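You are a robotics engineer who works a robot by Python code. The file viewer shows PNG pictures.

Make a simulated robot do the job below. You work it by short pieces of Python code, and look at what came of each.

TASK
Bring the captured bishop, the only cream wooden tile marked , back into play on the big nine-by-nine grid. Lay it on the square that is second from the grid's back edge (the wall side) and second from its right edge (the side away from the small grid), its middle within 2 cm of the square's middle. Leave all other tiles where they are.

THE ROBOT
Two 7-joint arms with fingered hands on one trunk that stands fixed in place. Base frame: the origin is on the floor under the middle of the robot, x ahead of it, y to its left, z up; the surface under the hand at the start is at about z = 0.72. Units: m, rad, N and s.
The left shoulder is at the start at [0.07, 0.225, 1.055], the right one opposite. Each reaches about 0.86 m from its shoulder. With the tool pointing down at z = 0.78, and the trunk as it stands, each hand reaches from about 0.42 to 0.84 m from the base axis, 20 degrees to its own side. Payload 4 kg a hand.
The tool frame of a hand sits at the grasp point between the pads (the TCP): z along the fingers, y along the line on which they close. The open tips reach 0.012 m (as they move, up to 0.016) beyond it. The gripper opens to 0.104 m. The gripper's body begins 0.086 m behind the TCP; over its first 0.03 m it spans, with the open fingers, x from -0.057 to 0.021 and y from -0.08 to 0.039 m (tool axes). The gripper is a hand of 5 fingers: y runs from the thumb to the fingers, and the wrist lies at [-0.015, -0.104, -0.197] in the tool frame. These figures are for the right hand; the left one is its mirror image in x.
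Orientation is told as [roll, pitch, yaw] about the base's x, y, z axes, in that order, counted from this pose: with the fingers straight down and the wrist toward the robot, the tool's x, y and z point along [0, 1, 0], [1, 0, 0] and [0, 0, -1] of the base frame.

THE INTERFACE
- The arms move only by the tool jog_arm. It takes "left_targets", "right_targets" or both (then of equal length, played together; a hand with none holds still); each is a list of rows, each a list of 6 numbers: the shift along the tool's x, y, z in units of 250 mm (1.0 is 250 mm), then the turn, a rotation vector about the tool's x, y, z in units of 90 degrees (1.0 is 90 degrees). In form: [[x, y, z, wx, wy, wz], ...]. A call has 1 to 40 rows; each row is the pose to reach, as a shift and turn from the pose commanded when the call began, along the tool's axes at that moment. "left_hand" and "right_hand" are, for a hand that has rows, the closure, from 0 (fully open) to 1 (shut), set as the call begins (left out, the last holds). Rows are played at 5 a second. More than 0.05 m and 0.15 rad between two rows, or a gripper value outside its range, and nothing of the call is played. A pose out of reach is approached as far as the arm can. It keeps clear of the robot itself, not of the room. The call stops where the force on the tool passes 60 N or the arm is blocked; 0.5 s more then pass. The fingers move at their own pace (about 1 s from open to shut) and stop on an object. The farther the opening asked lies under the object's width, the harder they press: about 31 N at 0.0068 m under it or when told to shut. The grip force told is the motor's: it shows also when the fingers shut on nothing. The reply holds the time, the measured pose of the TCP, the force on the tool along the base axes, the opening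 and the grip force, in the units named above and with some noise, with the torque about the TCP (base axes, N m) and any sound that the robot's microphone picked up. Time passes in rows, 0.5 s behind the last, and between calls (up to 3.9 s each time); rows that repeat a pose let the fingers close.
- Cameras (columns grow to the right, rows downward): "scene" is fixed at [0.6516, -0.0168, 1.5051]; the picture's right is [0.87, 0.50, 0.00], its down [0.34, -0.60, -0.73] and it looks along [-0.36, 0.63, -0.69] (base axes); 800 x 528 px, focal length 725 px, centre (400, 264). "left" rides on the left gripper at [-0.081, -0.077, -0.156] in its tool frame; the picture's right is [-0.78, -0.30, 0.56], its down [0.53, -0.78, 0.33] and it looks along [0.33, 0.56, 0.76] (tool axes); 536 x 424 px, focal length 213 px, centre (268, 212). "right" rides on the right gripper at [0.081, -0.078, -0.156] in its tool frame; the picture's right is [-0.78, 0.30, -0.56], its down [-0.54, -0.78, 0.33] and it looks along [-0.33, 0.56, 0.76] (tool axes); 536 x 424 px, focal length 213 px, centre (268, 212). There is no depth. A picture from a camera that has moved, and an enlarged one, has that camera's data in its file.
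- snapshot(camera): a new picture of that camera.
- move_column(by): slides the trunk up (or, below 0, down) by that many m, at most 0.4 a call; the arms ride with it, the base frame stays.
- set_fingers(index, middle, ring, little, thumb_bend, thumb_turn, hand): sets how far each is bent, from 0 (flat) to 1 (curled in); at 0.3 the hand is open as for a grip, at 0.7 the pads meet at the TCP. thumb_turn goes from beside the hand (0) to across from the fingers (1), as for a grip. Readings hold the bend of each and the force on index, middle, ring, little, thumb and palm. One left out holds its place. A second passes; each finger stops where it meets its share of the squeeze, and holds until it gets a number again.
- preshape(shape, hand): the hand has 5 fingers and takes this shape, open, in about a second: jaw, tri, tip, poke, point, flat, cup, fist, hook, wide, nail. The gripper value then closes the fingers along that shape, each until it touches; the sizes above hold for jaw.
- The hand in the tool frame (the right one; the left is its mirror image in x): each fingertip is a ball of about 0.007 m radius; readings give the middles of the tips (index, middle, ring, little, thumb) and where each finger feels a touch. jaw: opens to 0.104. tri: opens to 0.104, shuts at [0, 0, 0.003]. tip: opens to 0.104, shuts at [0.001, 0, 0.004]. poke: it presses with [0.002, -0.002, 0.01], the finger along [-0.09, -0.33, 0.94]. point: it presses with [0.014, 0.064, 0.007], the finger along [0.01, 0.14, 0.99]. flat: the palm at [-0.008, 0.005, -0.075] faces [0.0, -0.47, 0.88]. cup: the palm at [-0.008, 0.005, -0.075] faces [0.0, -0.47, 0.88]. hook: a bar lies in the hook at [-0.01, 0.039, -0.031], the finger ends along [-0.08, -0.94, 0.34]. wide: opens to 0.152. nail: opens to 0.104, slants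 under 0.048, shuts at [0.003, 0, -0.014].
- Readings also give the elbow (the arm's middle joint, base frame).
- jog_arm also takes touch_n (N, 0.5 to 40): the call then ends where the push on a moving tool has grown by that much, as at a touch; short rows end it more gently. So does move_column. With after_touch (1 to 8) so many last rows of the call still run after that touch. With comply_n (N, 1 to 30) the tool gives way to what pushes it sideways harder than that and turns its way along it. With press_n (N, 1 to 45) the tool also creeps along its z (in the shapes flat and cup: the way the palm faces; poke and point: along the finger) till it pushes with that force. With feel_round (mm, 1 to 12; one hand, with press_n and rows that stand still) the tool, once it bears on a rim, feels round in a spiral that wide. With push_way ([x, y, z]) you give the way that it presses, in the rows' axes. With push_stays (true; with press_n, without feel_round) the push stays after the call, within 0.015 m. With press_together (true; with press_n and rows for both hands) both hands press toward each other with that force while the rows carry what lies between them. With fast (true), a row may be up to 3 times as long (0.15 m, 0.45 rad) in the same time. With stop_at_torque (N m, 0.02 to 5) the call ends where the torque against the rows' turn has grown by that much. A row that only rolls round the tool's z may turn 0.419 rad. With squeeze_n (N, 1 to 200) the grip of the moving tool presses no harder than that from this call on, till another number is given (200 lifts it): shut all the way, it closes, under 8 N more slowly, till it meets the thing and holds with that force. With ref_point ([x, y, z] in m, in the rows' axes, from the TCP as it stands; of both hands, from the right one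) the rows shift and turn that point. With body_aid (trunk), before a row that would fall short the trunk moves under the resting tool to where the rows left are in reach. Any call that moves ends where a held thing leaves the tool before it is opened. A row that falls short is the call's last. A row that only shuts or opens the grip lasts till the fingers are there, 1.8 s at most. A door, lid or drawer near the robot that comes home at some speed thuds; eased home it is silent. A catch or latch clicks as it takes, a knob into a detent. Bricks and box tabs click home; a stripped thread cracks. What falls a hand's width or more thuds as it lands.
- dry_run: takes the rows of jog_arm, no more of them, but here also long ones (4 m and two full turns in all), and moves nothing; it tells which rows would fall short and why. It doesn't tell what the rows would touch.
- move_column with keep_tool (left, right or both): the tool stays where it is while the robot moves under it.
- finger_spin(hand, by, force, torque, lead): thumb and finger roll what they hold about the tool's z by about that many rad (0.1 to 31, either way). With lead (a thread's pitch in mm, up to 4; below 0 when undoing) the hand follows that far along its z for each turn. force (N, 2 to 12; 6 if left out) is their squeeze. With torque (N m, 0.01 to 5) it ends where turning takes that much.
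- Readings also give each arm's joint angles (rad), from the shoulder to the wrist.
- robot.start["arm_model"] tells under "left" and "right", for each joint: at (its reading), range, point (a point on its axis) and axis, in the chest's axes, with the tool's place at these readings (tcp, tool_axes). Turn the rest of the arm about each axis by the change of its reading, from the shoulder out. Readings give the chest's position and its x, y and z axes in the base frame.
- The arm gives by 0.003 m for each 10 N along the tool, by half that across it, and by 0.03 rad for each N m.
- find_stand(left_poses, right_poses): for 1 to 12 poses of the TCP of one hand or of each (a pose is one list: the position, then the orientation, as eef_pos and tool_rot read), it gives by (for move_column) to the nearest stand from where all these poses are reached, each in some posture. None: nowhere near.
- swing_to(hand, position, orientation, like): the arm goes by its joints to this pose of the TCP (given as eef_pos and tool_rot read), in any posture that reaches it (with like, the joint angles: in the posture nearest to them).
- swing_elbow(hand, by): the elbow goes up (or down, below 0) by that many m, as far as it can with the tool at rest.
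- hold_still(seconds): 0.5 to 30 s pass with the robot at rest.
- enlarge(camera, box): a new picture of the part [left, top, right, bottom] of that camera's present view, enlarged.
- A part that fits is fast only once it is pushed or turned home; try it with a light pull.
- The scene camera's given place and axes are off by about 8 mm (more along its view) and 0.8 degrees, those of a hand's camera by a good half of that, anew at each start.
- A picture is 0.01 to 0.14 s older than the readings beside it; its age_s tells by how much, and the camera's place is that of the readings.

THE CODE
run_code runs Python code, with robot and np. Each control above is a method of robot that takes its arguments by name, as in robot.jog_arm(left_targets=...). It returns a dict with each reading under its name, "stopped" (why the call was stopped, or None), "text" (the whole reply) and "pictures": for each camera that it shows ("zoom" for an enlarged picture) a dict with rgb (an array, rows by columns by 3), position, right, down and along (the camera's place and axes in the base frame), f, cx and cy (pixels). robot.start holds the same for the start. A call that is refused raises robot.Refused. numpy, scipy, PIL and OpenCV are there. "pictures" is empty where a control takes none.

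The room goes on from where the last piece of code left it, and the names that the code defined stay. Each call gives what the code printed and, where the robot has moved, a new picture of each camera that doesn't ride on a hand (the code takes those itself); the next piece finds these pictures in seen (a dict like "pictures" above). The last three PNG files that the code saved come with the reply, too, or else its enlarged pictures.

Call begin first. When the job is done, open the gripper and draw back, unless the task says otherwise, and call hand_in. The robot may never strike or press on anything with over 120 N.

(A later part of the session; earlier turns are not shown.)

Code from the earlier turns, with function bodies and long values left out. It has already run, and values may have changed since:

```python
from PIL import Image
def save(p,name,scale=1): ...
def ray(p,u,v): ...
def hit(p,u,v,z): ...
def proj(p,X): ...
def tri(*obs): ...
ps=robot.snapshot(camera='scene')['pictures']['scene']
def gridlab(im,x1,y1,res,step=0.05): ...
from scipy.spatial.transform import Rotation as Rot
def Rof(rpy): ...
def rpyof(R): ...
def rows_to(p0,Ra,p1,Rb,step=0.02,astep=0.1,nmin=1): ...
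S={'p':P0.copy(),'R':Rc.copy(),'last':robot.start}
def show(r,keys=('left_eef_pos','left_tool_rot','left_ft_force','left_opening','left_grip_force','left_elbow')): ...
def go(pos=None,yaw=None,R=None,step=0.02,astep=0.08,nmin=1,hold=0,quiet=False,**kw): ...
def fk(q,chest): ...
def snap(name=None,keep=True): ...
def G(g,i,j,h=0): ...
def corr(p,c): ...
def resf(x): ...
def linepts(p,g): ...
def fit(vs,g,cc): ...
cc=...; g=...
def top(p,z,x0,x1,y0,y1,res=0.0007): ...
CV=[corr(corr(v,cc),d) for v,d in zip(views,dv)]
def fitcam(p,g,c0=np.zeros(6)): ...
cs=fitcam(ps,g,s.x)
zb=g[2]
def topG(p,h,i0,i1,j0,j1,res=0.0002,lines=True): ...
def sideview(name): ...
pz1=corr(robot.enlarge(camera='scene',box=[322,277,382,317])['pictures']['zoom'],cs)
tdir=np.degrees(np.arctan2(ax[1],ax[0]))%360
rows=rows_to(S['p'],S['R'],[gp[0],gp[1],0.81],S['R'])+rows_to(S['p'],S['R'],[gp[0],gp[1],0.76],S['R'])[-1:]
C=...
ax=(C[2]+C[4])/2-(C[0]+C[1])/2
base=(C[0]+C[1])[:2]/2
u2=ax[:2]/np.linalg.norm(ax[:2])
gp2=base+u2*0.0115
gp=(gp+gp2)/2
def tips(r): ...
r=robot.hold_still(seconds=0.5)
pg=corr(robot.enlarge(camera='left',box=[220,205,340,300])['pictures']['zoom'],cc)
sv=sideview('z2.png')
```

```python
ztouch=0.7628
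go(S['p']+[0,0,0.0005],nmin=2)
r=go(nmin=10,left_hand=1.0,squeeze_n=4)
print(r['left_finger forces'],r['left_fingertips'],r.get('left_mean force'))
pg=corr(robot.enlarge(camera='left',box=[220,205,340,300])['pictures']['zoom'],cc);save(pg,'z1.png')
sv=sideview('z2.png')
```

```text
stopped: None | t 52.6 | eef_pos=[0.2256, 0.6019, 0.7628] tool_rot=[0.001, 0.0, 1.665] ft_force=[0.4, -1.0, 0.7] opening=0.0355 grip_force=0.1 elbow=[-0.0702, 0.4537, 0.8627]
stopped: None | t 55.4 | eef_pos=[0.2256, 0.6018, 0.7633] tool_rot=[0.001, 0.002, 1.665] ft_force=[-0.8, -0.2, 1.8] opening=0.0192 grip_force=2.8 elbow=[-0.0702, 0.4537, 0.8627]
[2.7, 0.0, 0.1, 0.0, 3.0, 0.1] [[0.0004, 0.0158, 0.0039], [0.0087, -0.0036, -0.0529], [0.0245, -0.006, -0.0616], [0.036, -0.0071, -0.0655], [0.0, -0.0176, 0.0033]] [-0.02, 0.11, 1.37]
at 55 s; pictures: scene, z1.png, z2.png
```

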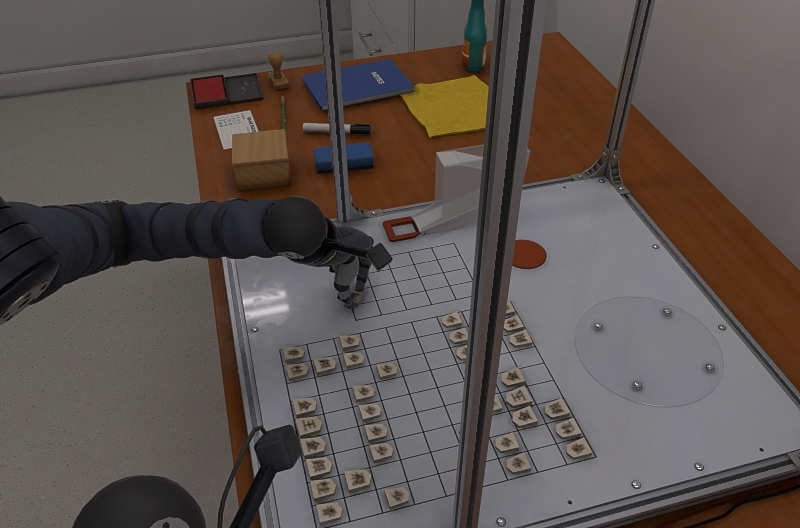

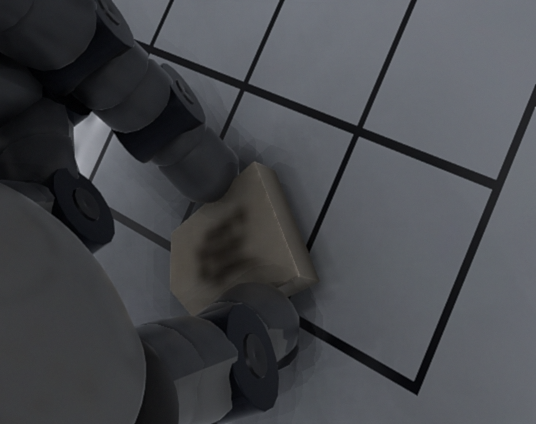

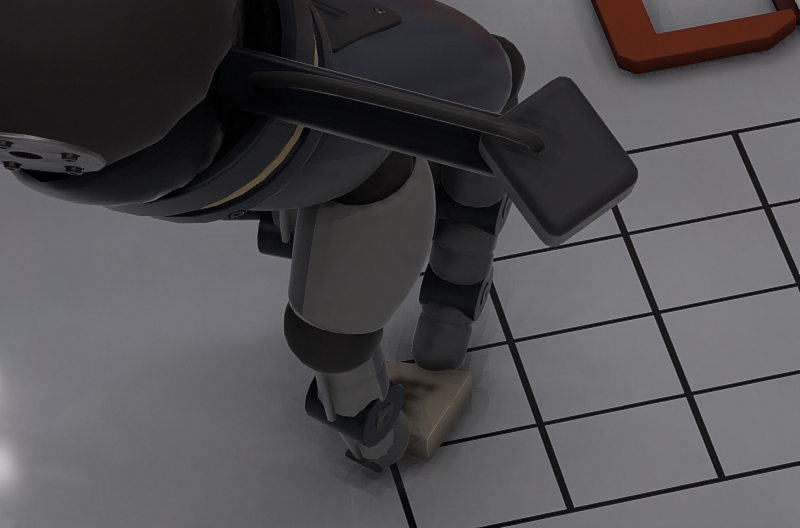

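```python
r=go(S['p']+[0,0,0.012],step=0.002,hold=5)
print(r['left_finger forces'],r['left_fingertips'],r.get('left_mean force'))
pg=corr(robot.enlarge(camera='left',box=[220,205,340,300])['pictures']['zoom'],cc);save(pg,'z1.png')
sv=sideview('z2.png')
```

```text
NOTE time: 56.8
left_eef_pos: [0.2247, 0.6005, 0.7678]
left_tool_rot: [-0.001, 0.0, 1.665]
left_ft_force: [0.5, 0.2, 0.7]
left_moment: [0.0, -0.02, 0.02]
left_opening: 0.0048
left_grip_force: 0.0
left_shape: tip
left_bend: [0.67, 0.93, 0.95, 0.96, 0.66, 1.0]
left_finger forces: [0.9, 0.0, 0.0, 0.0, 0.0, 
stopped: stopped in row 5 (left hand): the held thing left the tool; the commanded pose is now the measured one | t 56.8 | eef_pos=[0.2247, 0.6005, 0.7678] tool_rot=[-0.001, 0.0, 1.665] ft_force=[0.5, 0.2, 0.7] opening=0.0048 grip_force=0.0 elbow=[-0.0725, 0.4553, 0.8649]
[0.9, 0.0, 0.0, 0.0, 0.0, 0.0] [[-0.0007, 0.0087, 0.0056], [0.0089, -0.0045, -0.0469], [0.0252, -0.0073, -0.0557], [0.0364, -0.0087, -0.0618], [-0.0006, -0.0128, 0.0039]] None
at 57 s; pictures: scene, z1.png, z2.png
```

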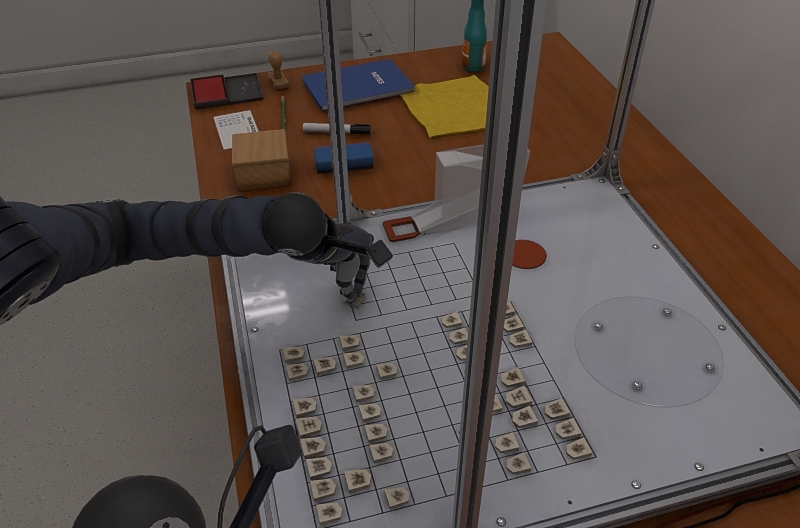

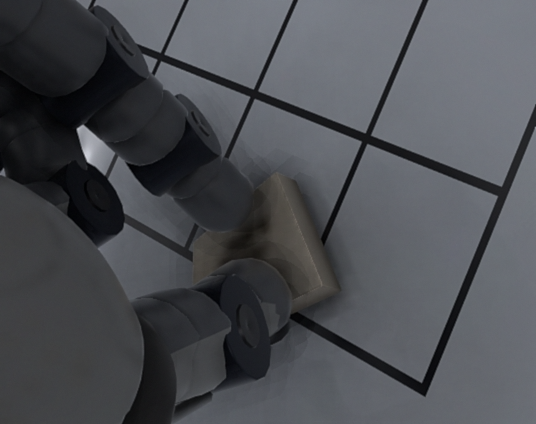

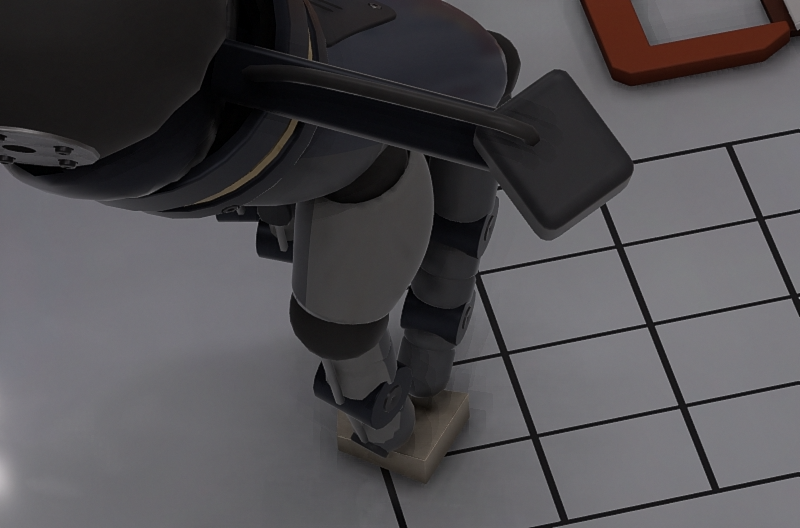

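```python
go(S['p']+[0,0,0.035],step=0.005)
r=robot.preshape(shape='nail',hand='left')
r=go(nmin=8,left_hand=0.67);print(r['left_fingertips'])
pg=corr(robot.enlarge(camera='left',box=[240,215,360,310])['pictures']['zoom'],cc);save(pg,'z1.png')
sv=sideview('z2.png')
```

```text
stopped: None | t 58.9 | eef_pos=[0.2261, 0.6014, 0.8026] tool_rot=[0.0, 0.0, 1.664] ft_force=[-0.4, 0.8, -0.1] opening=0.0 grip_force=4.0 elbow=[-0.0594, 0.4666, 0.8684]
stopped: None | t 63.0 | eef_pos=[0.226, 0.6015, 0.8024] tool_rot=[0.002, 0.002, 1.665] ft_force=[-0.3, -0.2, 0.3] opening=0.0362 grip_force=0.1 elbow=[-0.0594, 0.4666, 0.8684]
[[-0.0023, 0.0252, -0.0137], [0.0085, -0.0041, -0.0463], [0.0249, -0.0068, -0.0544], [0.0361, -0.0079, -0.0621], [-0.002, -0.0257, -0.0154]]
at 63 s; pictures: scene, z1.png, z2.png
```

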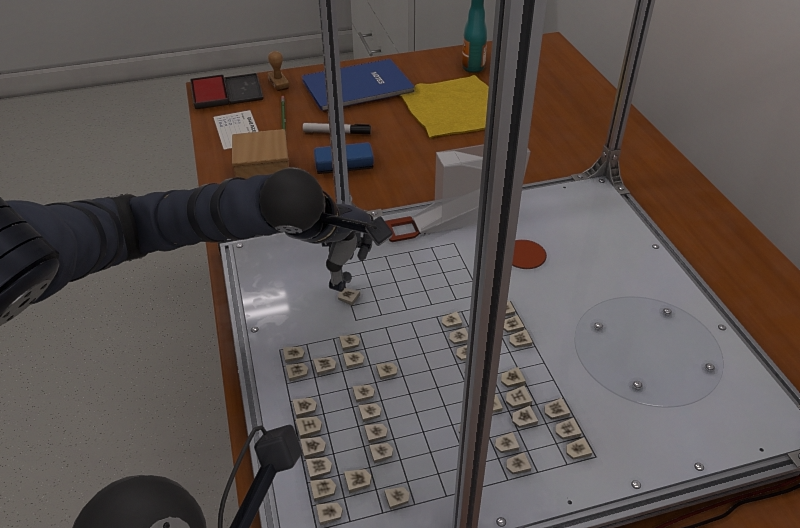

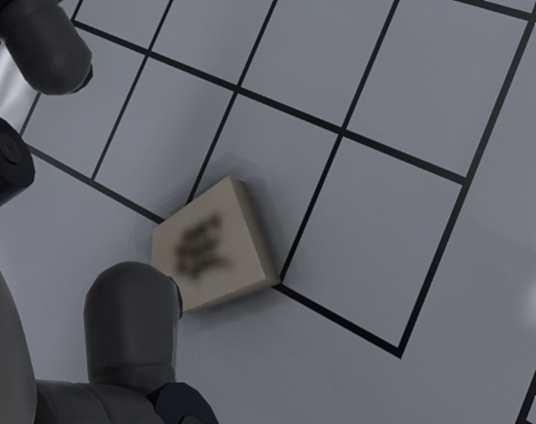

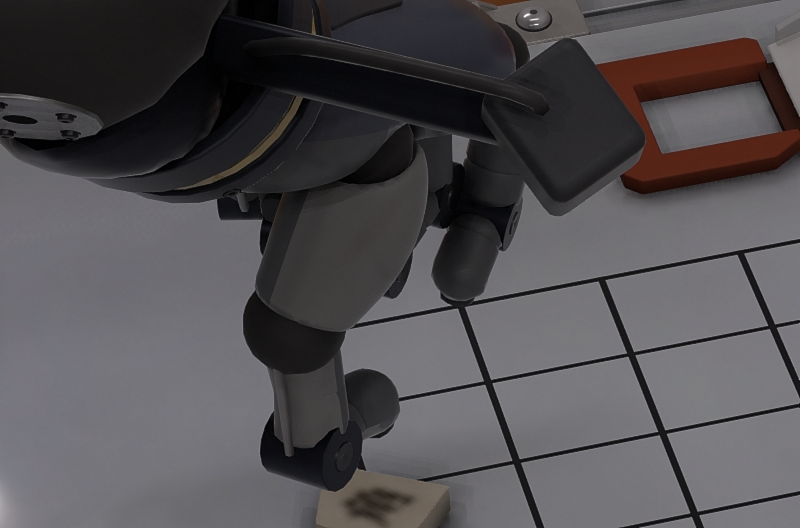

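```python
C=np.array([hit(pg,*t,zb+h) for t,h in (((229,176),.008),((268,278),.008),((152,235),.0055))]);print(C)
base=(C[0]+C[1])[:2]/2; w=(C[0]-C[1])[:2];w/=np.linalg.norm(w);u2=np.array([-w[1],w[0]]);print(np.degrees(np.arctan2(u2[1],u2[0]))%360)
gp=base+u2*0.0115;print(gp)
Rg=Rof([0,0,np.radians(95.5)])
tc=np.r_[gp,0]-Rg@np.array([-0.002,0,0]);print(tc)
r=go([tc[0],tc[1],0.765],R=Rg,step=0.006,hold=3)
print(tips(r)[[0,4]],tips(r)[[0,4]].mean(0))
pg=corr(robot.enlarge(camera='left',box=[220,205,340,300])['pictures']['zoom'],cc);save(pg,'z1.png')
```

```text
[[0.225  0.6132 0.7625]
 [0.2269 0.5885 0.7625]
 [0.2    0.6086 0.76  ]]
184.46288966373524
[0.2145 0.6   ]
[0.2125 0.5998 0.    ]
stopped: None | t 65.1 | eef_pos=[0.2137, 0.6006, 0.7641] tool_rot=[0.002, 0.002, 1.665] ft_force=[-0.2, 0.7, 0.1] opening=0.0362 grip_force=0.1 elbow=[-0.0813, 0.4461, 0.8615]
[[0.2136 0.6259 0.7777]
 [0.2181 0.5752 0.7795]] [0.2159 0.6006 0.7786]
at 65 s; pictures: scene, z1.png
```

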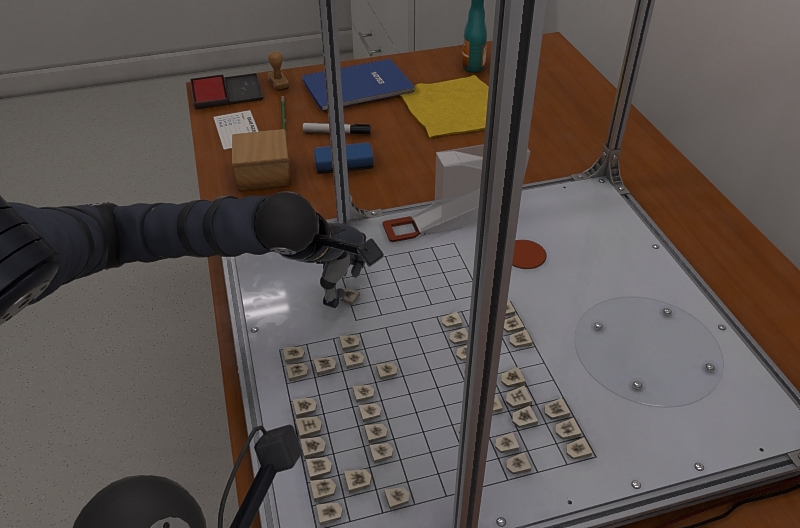

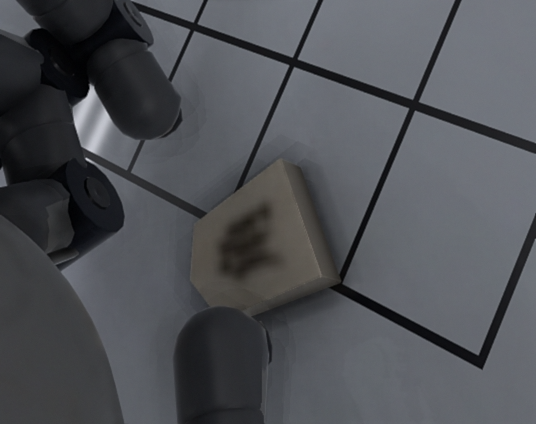

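```python
r=go([tc[0]-0.001,tc[1]-0.0005,0.751],step=0.002,touch_n=3,hold=1)
print(tips(r)[[0,4]],r['left_finger forces'])
r=go(nmin=12,press_n=3)
print(tips(r)[[0,4]],r['left_finger forces'],r.get('left_mean force'))
pg=corr(robot.enlarge(camera='left',box=[220,205,340,300])['pictures']['zoom'],cc);save(pg,'z1.png')
sv=sideview('z2.png')
```

```text
stopped: None | t 67.1 | eef_pos=[0.2116, 0.6007, 0.7519] tool_rot=[0.002, 0.002, 1.665] ft_force=[0.3, 0.6, 0.0] opening=0.0362 grip_force=0.1 elbow=[-0.0847, 0.4399, 0.8606]
[[0.2115 0.626  0.7655]
 [0.216  0.5753 0.7673]] [0.0, 0.0, 0.0, 0.0, 0.0, 0.1]
NOTE time: 70.0
left_eef_pos: [0.2116, 0.601, 0.7439]
left_tool_rot: [-0.001, -0.004, 1.665]
left_ft_force: [0.2, 0.9, 3.9]
left_mean force: [-0.04, 0.06, 1.41]
left_moment: [0.08, -0.03, 0.01]
left_opening: 0.0342
left_grip_force: 0.0
left_shape: nail
left_bend: [0.69, 0.93, 0.95, 0.96, 0.47, 1.0]
left_
stopped: None | t 70.0 | eef_pos=[0.2116, 0.601, 0.7439] tool_rot=[-0.001, -0.004, 1.665] ft_force=[0.2, 0.9, 3.9] opening=0.0342 grip_force=0.0 elbow=[-0.0858, 0.4379, 0.8538]
[[0.2108 0.6243 0.7581]
 [0.216  0.5755 0.7592]] [4.4, 0.0, 0.0, 0.0, 0.1, 0.0] [-0.04, 0.06, 1.41]
at 70 s; pictures: scene, z1.png, z2.png
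```

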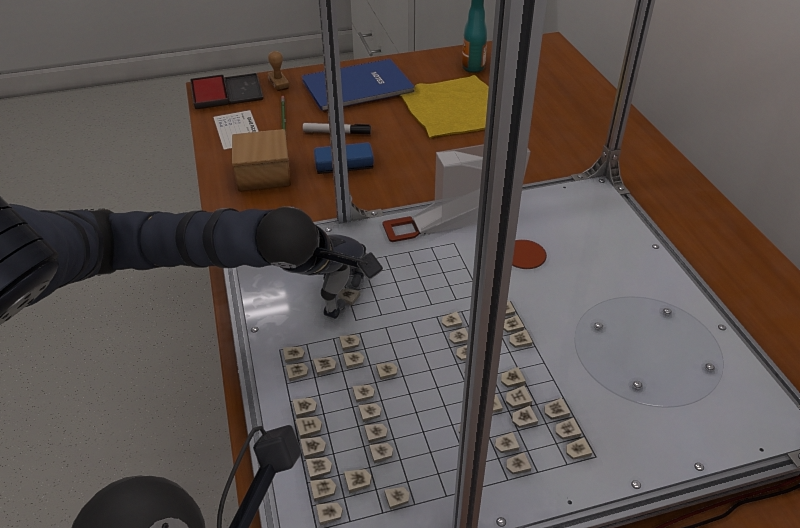

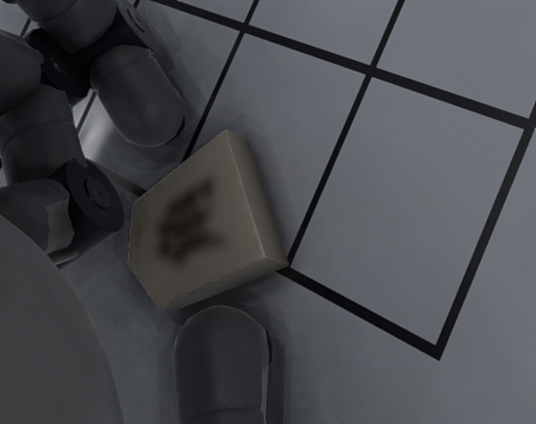

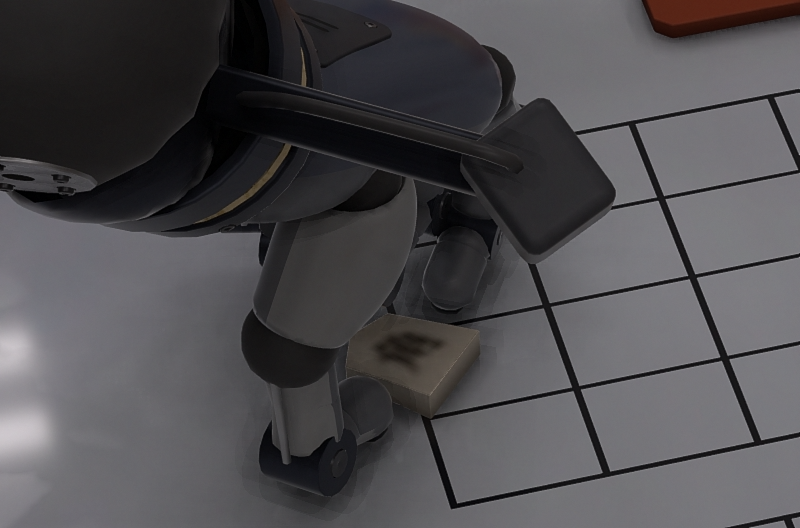

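```python
Rg2=Rg@Rot.from_rotvec([-0.025,0,0]).as_matrix()
r=go(R=Rg2,nmin=2,hold=4,press_n=3,quiet=True)
print(tips(r)[[0,4]],r['left_finger forces'],r.get('left_mean force'))
r=go(nmin=10,press_n=3,left_hand=1.0,squeeze_n=5)
print(tips(r)[[0,4]],r['left_fingertips'],r['left_finger forces'],r.get('left_mean force'))
pg=corr(robot.enlarge(camera='left',box=[220,205,340,300])['pictures']['zoom'],cc);save(pg,'z1.png')
sv=sideview('z2.png')
```

```text
NOTE time: 71.4
left_eef_pos: [0.2117, 0.5991, 0.7435]
left_tool_rot: [0.001, -0.026, 1.668]
left_ft_force: [0.6, 0.1, 3.0]
left_mean force: [-0.08, -0.01, 3.02]
left_moment: [0.1, -0.01, 0.01]
left_opening: 0.0351
left_grip_force: 0.0
left_shape: nail
left_bend: [0.67, 0.93, 0.95, 0.96, 0.47, 1.0]
left_
[[0.2117 0.6238 0.7578]
 [0.2162 0.5733 0.7582]] [2.9, 0.0, 0.1, 0.1, 0.1, 0.1] [-0.08, -0.01, 3.02]
NOTE time: 73.8
left_eef_pos: [0.2121, 0.5987, 0.7432]
left_tool_rot: [0.001, -0.025, 1.666]
left_ft_force: [0.1, -0.1, 2.7]
left_mean force: [-0.1, -0.1, 2.84]
left_moment: [0.02, -0.03, 0.06]
left_opening: 0.018
left_grip_force: 5.5
left_shape: nail
left_bend: [0.73, 1.0, 1.0, 1.0, 0.5, 1.0]
left_finge
stopped: None | t 73.8 | eef_pos=[0.2121, 0.5987, 0.7432] tool_rot=[0.001, -0.025, 1.666] ft_force=[0.1, -0.1, 2.7] opening=0.018 grip_force=5.5 elbow=[-0.084, 0.4358, 0.8531]
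[[0.2134 0.6138 0.7574]
 [0.2174 0.5807 0.7573]] [[-0.0027, 0.0153, -0.0138], [0.0095, -0.0027, -0.0577], [0.0247, -0.0058, -0.0626], [0.0351, -0.0062, -0.0688], [-0.0035, -0.0181, -0.0146]] [7.7, 0.1, 0.0, 0.0, 6.4, 0.0] [-0.1, -0.1, 2.84]
at 74 s; pictures: scene, z1.png, z2.png
```

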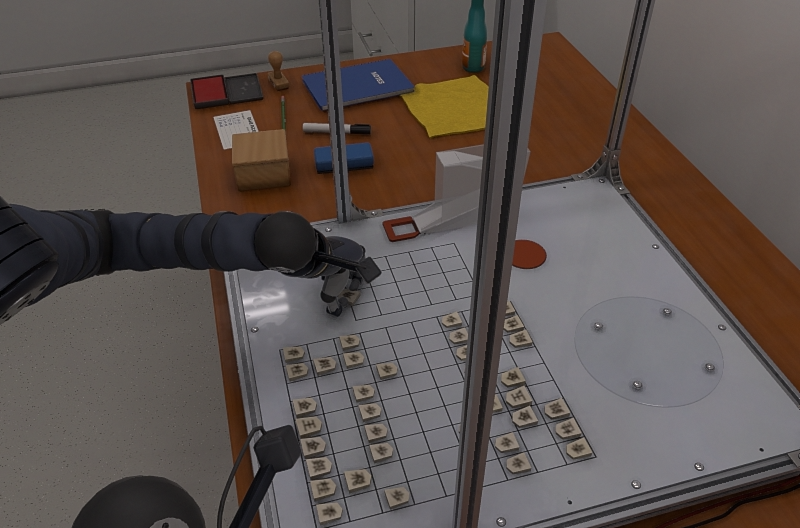

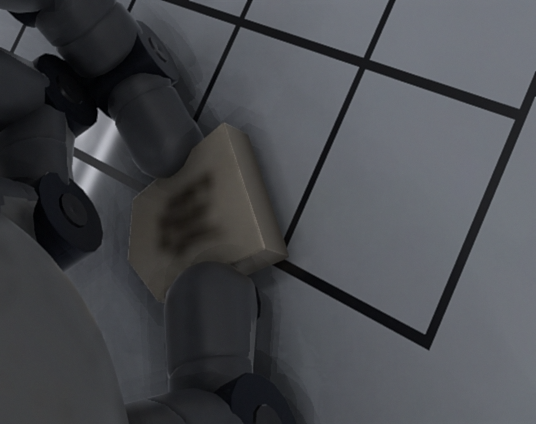

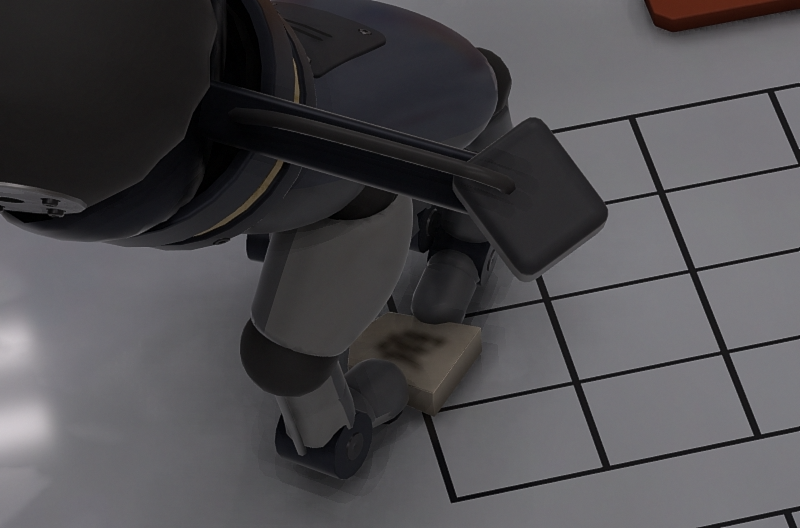

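```python
zgrasp=S['p'][2]; pg0=pg; rgrasp=r
r=go(S['p']+[0,0,0.024],step=0.008,hold=5)
print(r['left_finger forces'],r['left_fingertips'],r.get('left_mean force'))
pg=corr(robot.enlarge(camera='left',box=[220,205,340,300])['pictures']['zoom'],cc);save(pg,'z1.png')
sv=sideview('z2.png')
```

```text
stopped: None | t 75.7 | eef_pos=[0.2116, 0.6003, 0.7659] tool_rot=[0.002, -0.025, 1.668] ft_force=[-0.1, 0.0, 0.1] opening=0.0173 grip_force=5.3 elbow=[-0.0831, 0.4431, 0.8583]
[4.5, 0.0, 0.0, 0.0, 5.0, 0.1] [[-0.0025, 0.0146, -0.0125], [0.0095, -0.0027, -0.0577], [0.0247, -0.0058, -0.0626], [0.0351, -0.0062, -0.0688], [-0.0035, -0.0181, -0.0146]] [-0.02, -0.38, -0.01]
at 76 s; pictures: scene, z1.png, z2.png
```

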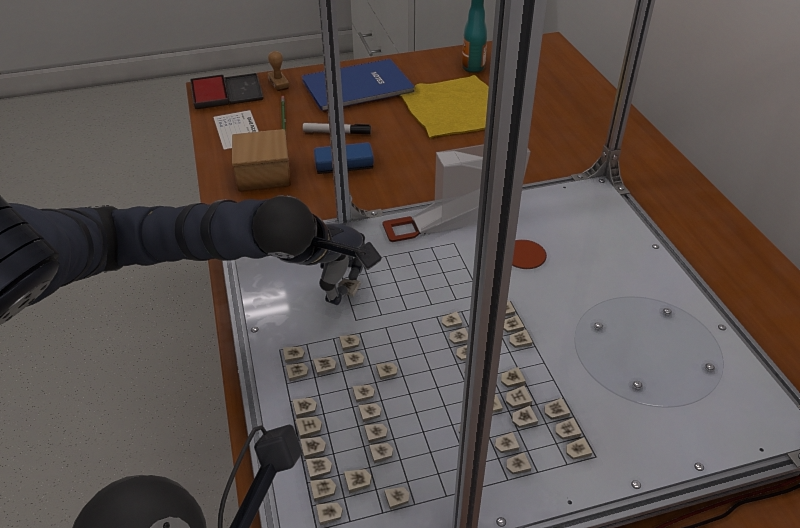

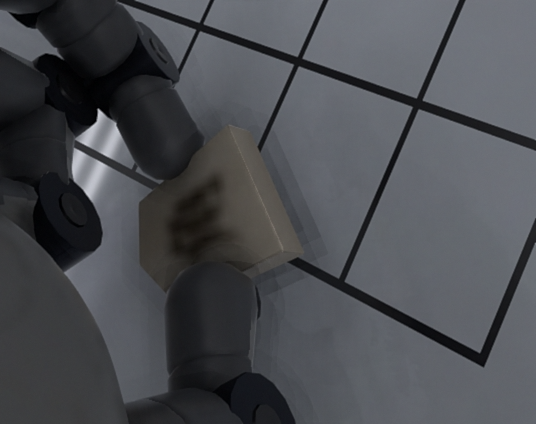

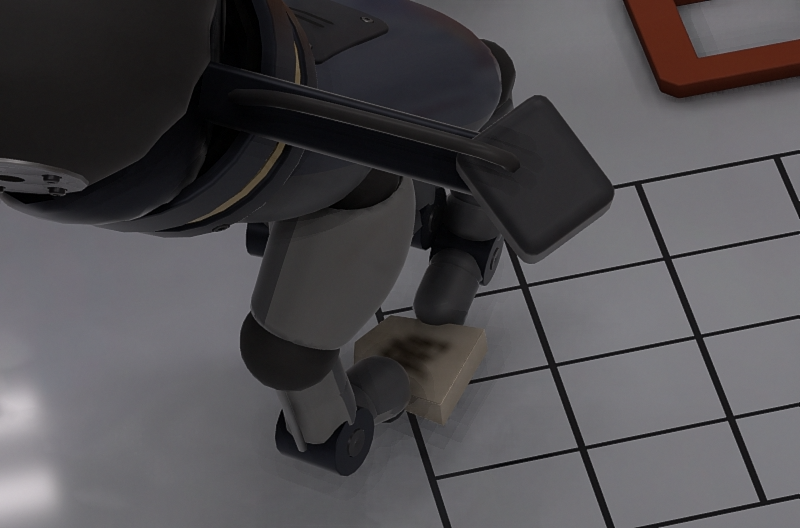

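```python
pg1=pg
r=robot.hold_still(seconds=4);show(r);print(r['left_finger forces'],r['left_fingertips'])
pg=corr(robot.enlarge(camera='left',box=[220,205,340,300])['pictures']['zoom'],cc)
Image.fromarray(np.hstack([pg1['rgb'],pg['rgb']])).save('z1.png')
# post position
pc=corr(ps,cs)
print(hit(CV[4],318,134,zb),hit(CV[0],372,180,zb))
# dry run of the way
path=[([0.26,0.60,0.79],80),([0.36,0.60,0.79],30),([0.48,0.55,0.79],-20),([0.57,0.483,0.79],-45)]
rows=[];pp,RR=S['p'],S['R']
for p_,y_ in path:
    rows+=rows_to(S['p'],S['R'],p_,Rof([0,0,np.radians(y_)]),1,10)
print(robot.dry_run(left_targets=rows)['text'])
```

```text
stopped: None | t 79.7 | eef_pos=[0.2116, 0.6003, 0.7659] tool_rot=[0.002, -0.025, 1.668] ft_force=[0.1, -0.6, 0.1] opening=0.0174 grip_force=4.7 elbow=[-0.0831, 0.4431, 0.8583]
[5.7, 0.1, 0.0, 0.1, 6.1, 0.0] [[-0.0036, 0.0151, -0.0141], [0.0095, -0.0027, -0.0577], [0.0255, -0.0046, -0.064], [0.0351, -0.0062, -0.0688], [-0.0035, -0.0181, -0.0146]]
[0.5216 0.3389 0.7545] [0.5211 0.3423 0.7545]
every row is in reach
left fingertips at the last pose, as now bent (base frame): [[0.577, 0.47, 0.803], [0.573, 0.492, 0.846], [0.583, 0.504, 0.853], [0.59, 0.513, 0.858], [0.554, 0.494, 0.804]]
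at 80 s; pictures: scene, z1.png
```

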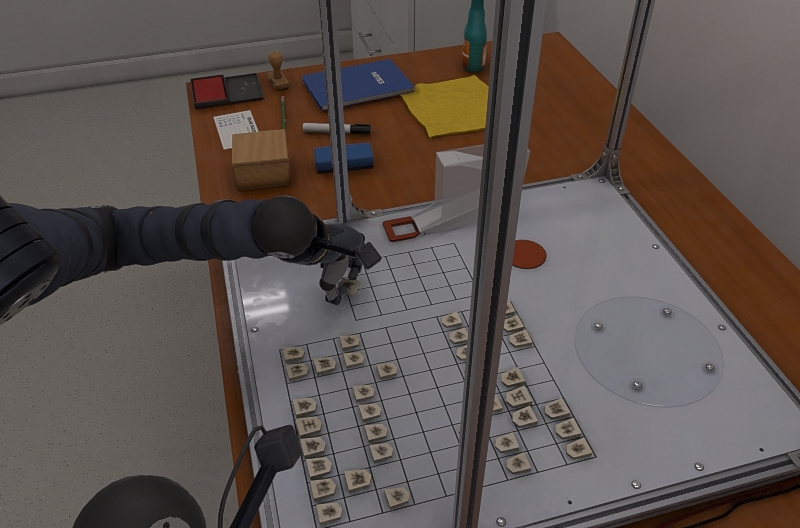

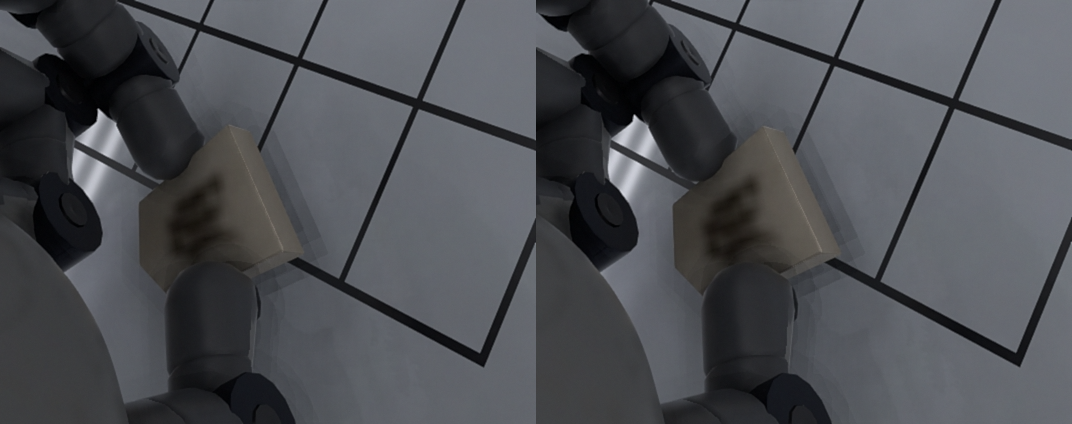

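```python
Tl=Rot.from_rotvec([-0.025,0,0]).as_matrix()
def RY(y): return Rof([0,0,np.radians(y)])@Tl
def at(i,j,z): 
    p=G(g,i,j);p[2]=z;return p
for (i,j,y_) in ((5.6,-2.0,80),(4.5,-0.5,50),(4.4,2.5,0),(4.2,5.5,-44.9)):
    r=go(at(i,j,0.775),R=RY(y_),step=0.008,astep=0.06)
    if r['stopped']: break
print(r['left_joint angles'])
pg=corr(robot.enlarge(camera='left',box=[220,205,340,300])['pictures']['zoom'],cc);save(pg,'z1.png')
snap('l.png',keep=False)
```

```text
stopped: None | t 81.0 | eef_pos=[0.2346, 0.6031, 0.7735] tool_rot=[-0.002, -0.027, 1.398] ft_force=[0.2, 0.8, 0.1] opening=0.0174 grip_force=4.9 elbow=[-0.0916, 0.4465, 0.8716]
stopped: None | t 83.2 | eef_pos=[0.2936, 0.6019, 0.7732] tool_rot=[0.001, -0.029, 0.874] ft_force=[0.5, -0.1, 0.1] opening=0.0174 grip_force=5.3 elbow=[-0.0798, 0.4667, 0.8908]
stopped: None | t 86.7 | eef_pos=[0.3594, 0.5401, 0.774] tool_rot=[-0.004, -0.02, 0.0] ft_force=[-0.7, 0.3, 0.4] opening=0.0165 grip_force=5.0 elbow=[-0.052, 0.506, 0.9268]
stopped: None | t 89.8 | eef_pos=[0.4275, 0.4796, 0.7725] tool_rot=[0.003, -0.028, -0.785] ft_force=[-0.3, 0.7, -0.5] opening=0.0162 grip_force=5.1 elbow=[0.0529, 0.553, 0.9965]
[-0.583, 1.363, 0.494, 1.674, 1.923, -1.042, -0.951]
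at 90 s; pictures: scene, z1.png, l.png
```

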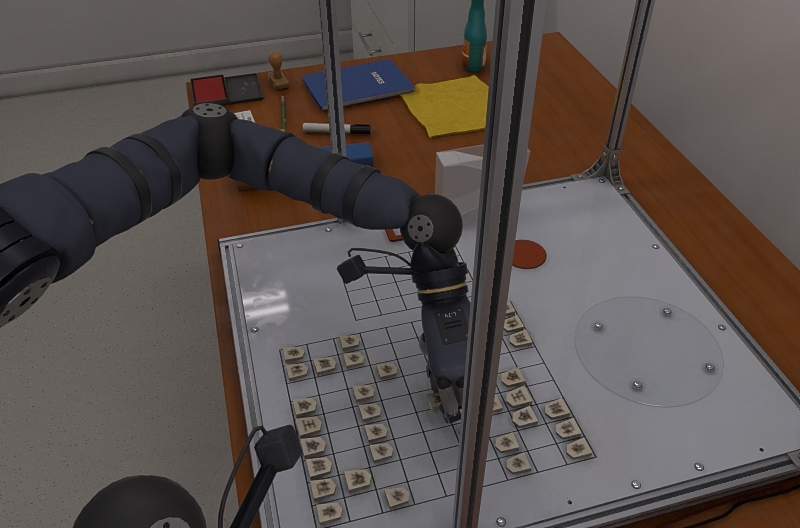

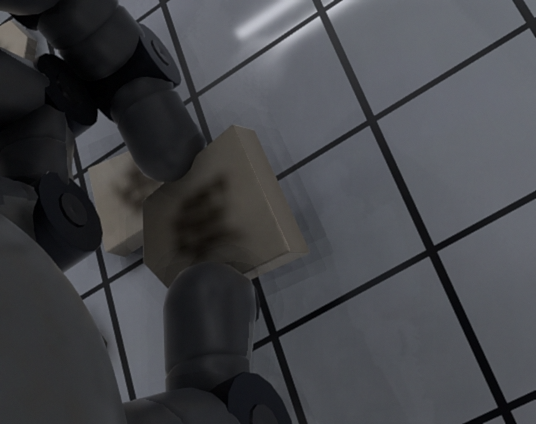

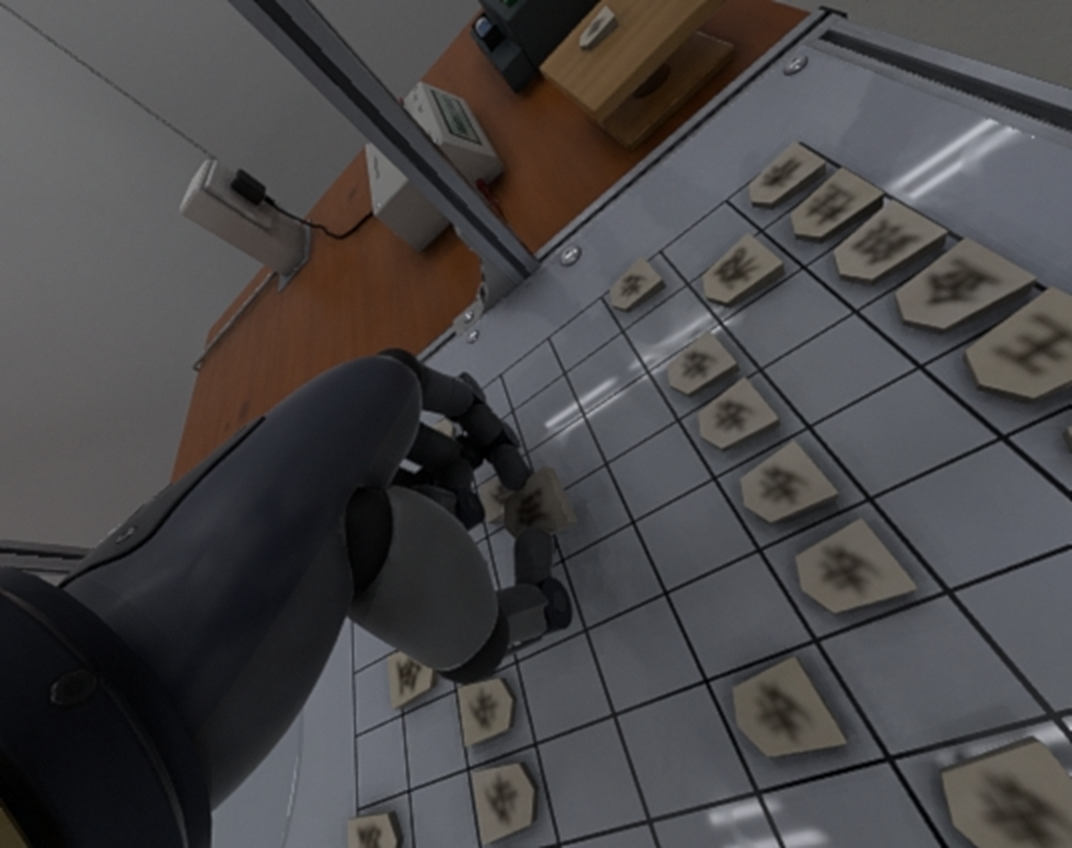

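```python
r=go(at(1.53,8.95,0.775),R=RY(-44.9),step=0.01)
if not r['stopped']:
    r=go(at(1.53,8.95,0.757),step=0.004,hold=2)
def ij(P):
    th=g[3];d=np.asarray(P)[...,:2]-g[:2]
    return np.stack([4.5-(d@[np.cos(th),np.sin(th)])/g[4],4.5+(d@[np.sin(th),-np.cos(th)])/g[5]],-1)
print(ij(tips(r)[[0,4]]),tips(r)[[0,4]])
pg=corr(robot.enlarge(camera='left',box=[200,190,360,330])['pictures']['zoom'],cc);save(pg,'z1.png',1.5)
pz=corr(robot.enlarge(camera='scene',box=[480,375,620,482])['pictures']['zoom'],cs);save(pz,'z2.png')
```

```text
stopped: None | t 93.3 | eef_pos=[0.5721, 0.4775, 0.7739] tool_rot=[0.001, -0.026, -0.785] ft_force=[-0.1, 0.4, 0.8] opening=0.0162 grip_force=5.4 elbow=[0.2306, 0.5064, 1.1073]
NOTE time: 93.7
left_eef_pos: [0.5719, 0.4779, 0.7707]
left_tool_rot: [0.001, -0.02, -0.783]
left_ft_force: [-0.2, -0.2, -0.3]
left_moment: [-0.01, 0.02, -0.01]
left_opening: 0.0162
left_grip_force: 5.2
left_shape: nail
left_bend: [0.73, 1.0, 1.0, 1.0, 0.5, 1.0]
left_finger forces: [4.1, 0.1, 0.0, 0.0, 4
stopped: None | t 93.7 | eef_pos=[0.5719, 0.4779, 0.7707] tool_rot=[0.001, -0.02, -0.783] ft_force=[-0.2, -0.2, -0.3] opening=0.0162 grip_force=5.2 elbow=[0.2306, 0.5064, 1.1073]
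[[1.619  9.418 ]
 [1.6224 8.305 ]] [[0.5811 0.4657 0.7842]
 [0.5574 0.4892 0.7855]]
at 94 s; pictures: scene, z1.png, z2.png
```

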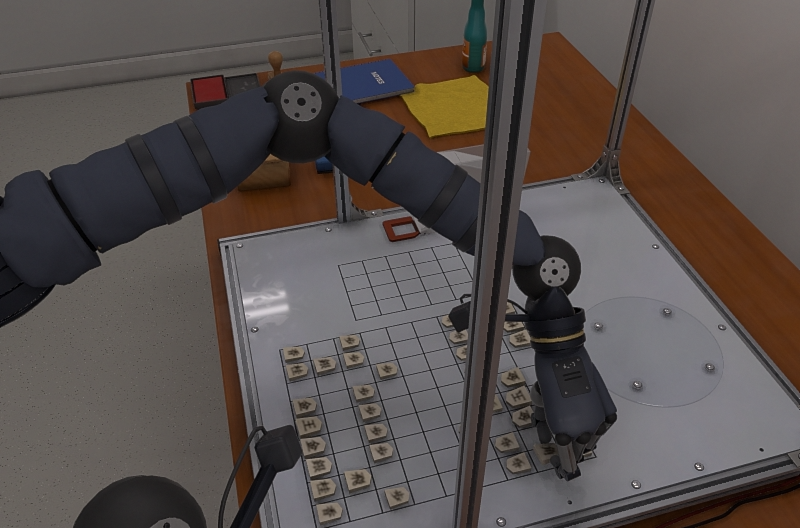

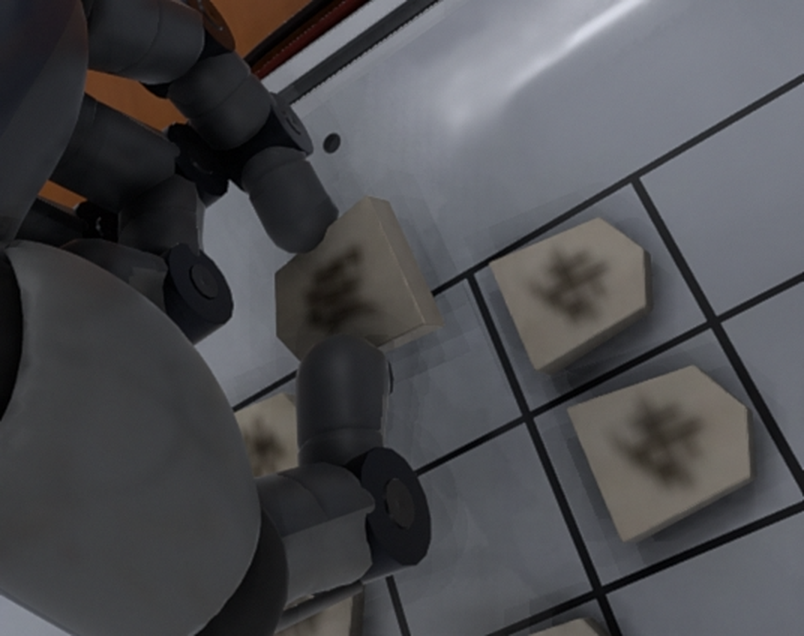

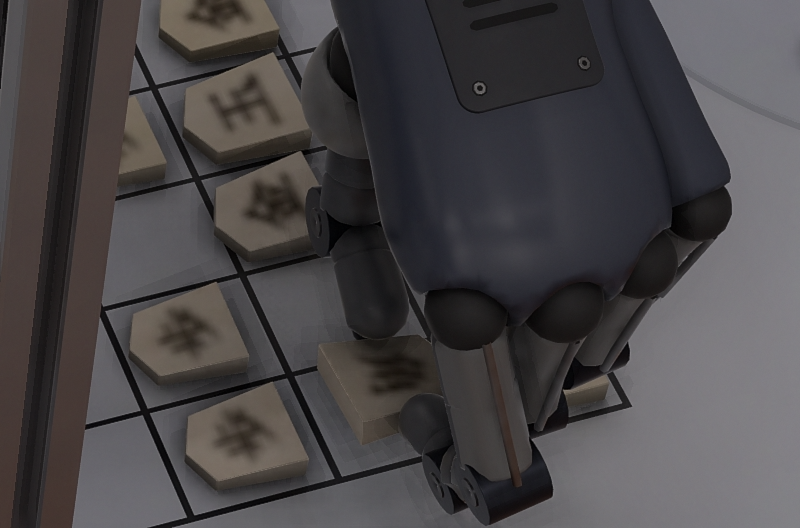

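```python
print(r['text']); print([k for k in r.keys()])
print(S['p'])
print(robot.dry_run(left_targets=rows_to(S['p'],S['R'],at(1.53,8.95,0.742),S['R'],0.005))['text'])
```

```text
time: 93.7
left_eef_pos: [0.5719, 0.4779, 0.7707]
left_tool_rot: [0.001, -0.02, -0.783]
left_ft_force: [-0.2, -0.2, -0.3]
left_moment: [-0.01, 0.02, -0.01]
left_opening: 0.0162
left_grip_force: 5.2
left_shape: nail
left_bend: [0.73, 1.0, 1.0, 1.0, 0.5, 1.0]
left_finger forces: [4.1, 0.1, 0.0, 0.0, 4.3, 0.1]
left_fingertips: [[-0.0021, 0.0154, -0.0132], [0.0095, -0.0027, -0.0577], [0.0255, -0.0046, -0.064], [0.0351, -0.0062, -0.0688], [-0.0022, -0.0179, -0.0152]]
left_touch: [[-0.0041, 0.0099, -0.0108], -, -, -, [-0.003, -0.0126, -0.0085]]
left_joint angles: [-1.155, 2.082, 0.532, 1.155, 2.847, -0.792, -1.407]
left_elbow: [0.2306, 0.5064, 1.1073]
left hand out of reach, approached as far as the arm can: row 2 (row 2: joint 1, 5 at its end (1 is at the shoulder); short by 0.005 m and 0.0 rad)
right_eef_pos: [0.532, 0.0956, 0.9174]
right_tool_rot: [-0.002, -0.001, 0.001]
right_ft_force: [0.1, -0.6, 0.1]
right_moment: [-0.02, 0.0, -0.02]
right_opening: 0.1036
right_grip_force: 0.1
right_shape: jaw
right_bend: [0.3, 0.3, 0.3, 0.3, 0.3, 0.97]
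right_finger forces: [0.0, 0.0, 0.0, 0.0, 0.1, 0.1]
right_fingertips: [[0.0055, 0.0578, 0.0031], [-0.0115, 0.0584, 0.0044], [-0.0277, 0.0594, 0.0006], [-0.0425, 0.057, -0.0192], [0.0004, -0.0592, 0.002]]
right_joint angles: [1.833, 0.063, -1.672, 1.599, -1.958, 1.464, -1.564]
right_elbow: [0.3919, -0.2258, 1.1372]
left joints allow a turn about the tool's z of: [0.0, -1.047]
trunk travel left (down, up): [-0.55, 0.39]
chest position: [-0.0, -0.0007, 1.0544]
chest axes: [[1.0, 0.0, -0.0003], [0.0, 1.0, -0.0003], [0.0003, 0.0003, 1.0]]
['stopped', 'text', 'time', 'left_eef_pos', 'left_tool_rot', 'left_ft_force', 'left_moment', 'left_opening', 'left_grip_force', 'left_shape', 'left_bend', 'left_finger forces', 'left_fingertips', 'left_touch', 'left_joint angles', 'left_elbow', 'left hand out of reach, approached as far as the arm can', 'right_eef_pos', 'right_tool_rot', 'right_ft_force', 'right_moment', 'right_opening', 'right_grip_force', 'right_shape', 'right_bend', 'right_finger forces', 'right_fingertips', 'right_joint angles', 'right_elbow', "left joints allow a turn about the tool's z of", 'trunk travel left (down, up)', 'chest position', 'chest axes', 'pictures']
[0.5719 0.4779 0.7707]
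left hand would fall short: row 2, 3, 4, 5, 6 (row 2: joint 1, 5 at its end (1 is at the shoulder); short by 0.006 m and 0.0 rad; another posture of the arm reaches the last pose; with body_aid the robot looks for a place from which the rows are in reach)
left fingertips at the last pose, as now bent (base frame): [[0.581, 0.465, 0.756], [0.576, 0.487, 0.799], [0.585, 0.5, 0.806], [0.592, 0.509, 0.811], [0.558, 0.489, 0.757]]
at 94 s; pictures: scene
```

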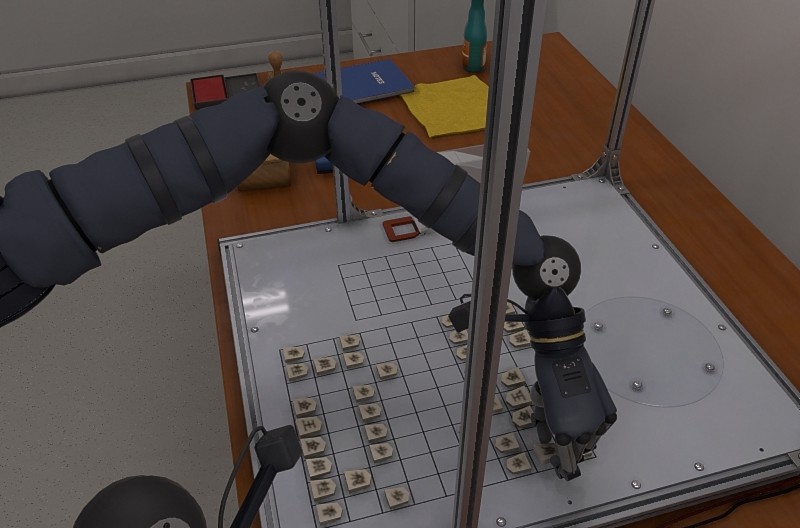

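```python
r=robot.swing_elbow(hand='left',by=-0.10);show(r);print(r['left_joint angles']);print([l for l in r['text'].split('\n') if 'elbow' in l or 'reach' in l])
S['p']=np.array(r['left_eef_pos'])
print(robot.dry_run(left_targets=rows_to(S['p'],S['R'],at(1.53,8.95,0.740),S['R'],0.005))['text'])
pg=corr(robot.enlarge(camera='left',box=[200,190,360,330])['pictures']['zoom'],cc);save(pg,'z1.png',1.5)
```

```text
stopped: None | t 94.2 | eef_pos=[0.5718, 0.4781, 0.7707] tool_rot=[0.003, -0.02, -0.783] ft_force=[-1.1, 0.1, 0.2] opening=0.0162 grip_force=4.5 elbow=[0.2306, 0.5064, 1.1073]
[-1.155, 2.082, 0.531, 1.155, 2.847, -0.792, -1.407]
['left_elbow: [0.2306, 0.5064, 1.1073]', 'left hand out of reach, approached as far as the arm can: row 1', 'right_elbow: [0.3919, -0.2258, 1.1372]']
left hand would fall short: row 2, 3, 4, 5, 6, 7 (row 2: joint 1, 5 at its end (1 is at the shoulder); short by 0.006 m and 0.0 rad; another posture of the arm reaches the last pose; with body_aid the robot looks for a place from which the rows are in reach)
left fingertips at the last pose, as now bent (base frame): [[0.581, 0.465, 0.754], [0.576, 0.487, 0.797], [0.586, 0.5, 0.804], [0.593, 0.508, 0.809], [0.558, 0.489, 0.755]]
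at 94 s; pictures: scene, z1.png
```

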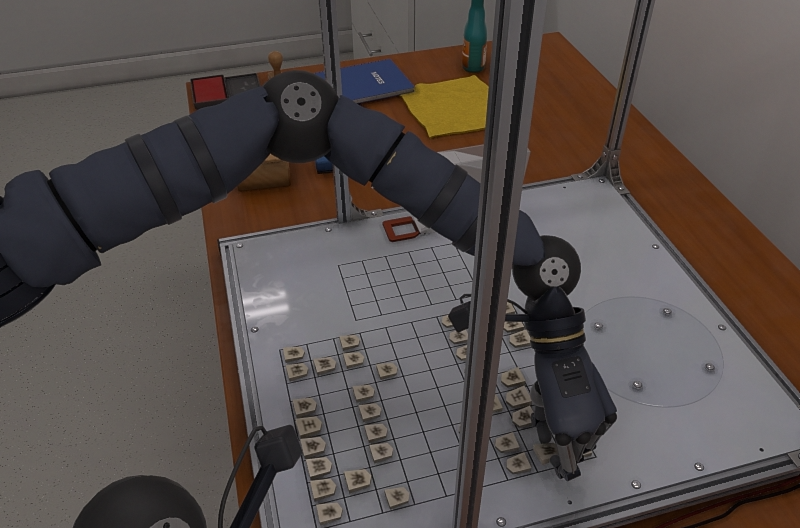

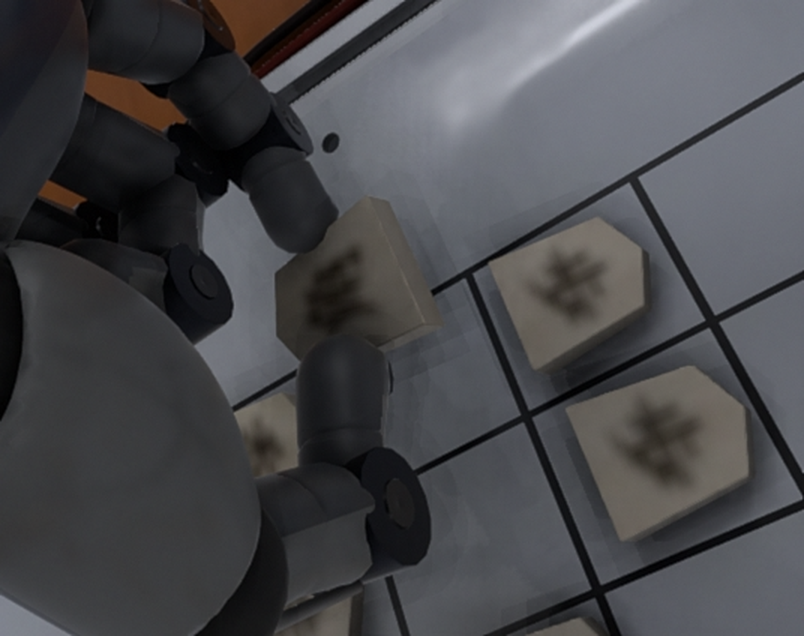

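```python
r=go(S['p']+[0,0,0.008],step=0.004)
r=robot.move_column(by=-0.07,keep_tool='both');show(r);print(r['left_joint angles'],r['right_eef_pos'],r['chest position']);print([l for l in r['text'].split('\n') if 'reach' in l or 'short' in l])
S['p']=np.array(r['left_eef_pos'])
print(robot.dry_run(left_targets=rows_to(S['p'],S['R'],at(1.53,8.95,0.740),S['R'],0.005))['text'])
pg=corr(robot.enlarge(camera='left',box=[200,190,360,330])['pictures']['zoom'],cc);save(pg,'z1.png',1.5)
```

```text
stopped: None | t 95.4 | eef_pos=[0.5706, 0.4785, 0.7784] tool_rot=[0.003, -0.02, -0.783] ft_force=[0.2, 0.0, -0.7] opening=0.0162 grip_force=4.8 elbow=[0.23, 0.5113, 1.1065]
stopped: None | t 96.9 | eef_pos=[0.572, 0.4792, 0.7797] tool_rot=[0.003, -0.02, -0.783] ft_force=[-0.4, -0.5, 0.5] opening=0.0164 grip_force=5.2 elbow=[0.2105, 0.5117, 1.0686]
[-0.948, 2.056, 0.511, 1.196, 2.697, -0.904, -1.236] [0.5316, 0.0958, 0.9176] [0.0011, 0.0005, 0.9868]
[]
every row is in reach
left fingertips at the last pose, as now bent (base frame): [[0.581, 0.464, 0.754], [0.576, 0.486, 0.797], [0.585, 0.499, 0.804], [0.592, 0.507, 0.809], [0.557, 0.487, 0.754]]
at 97 s; pictures: scene, z1.png
```

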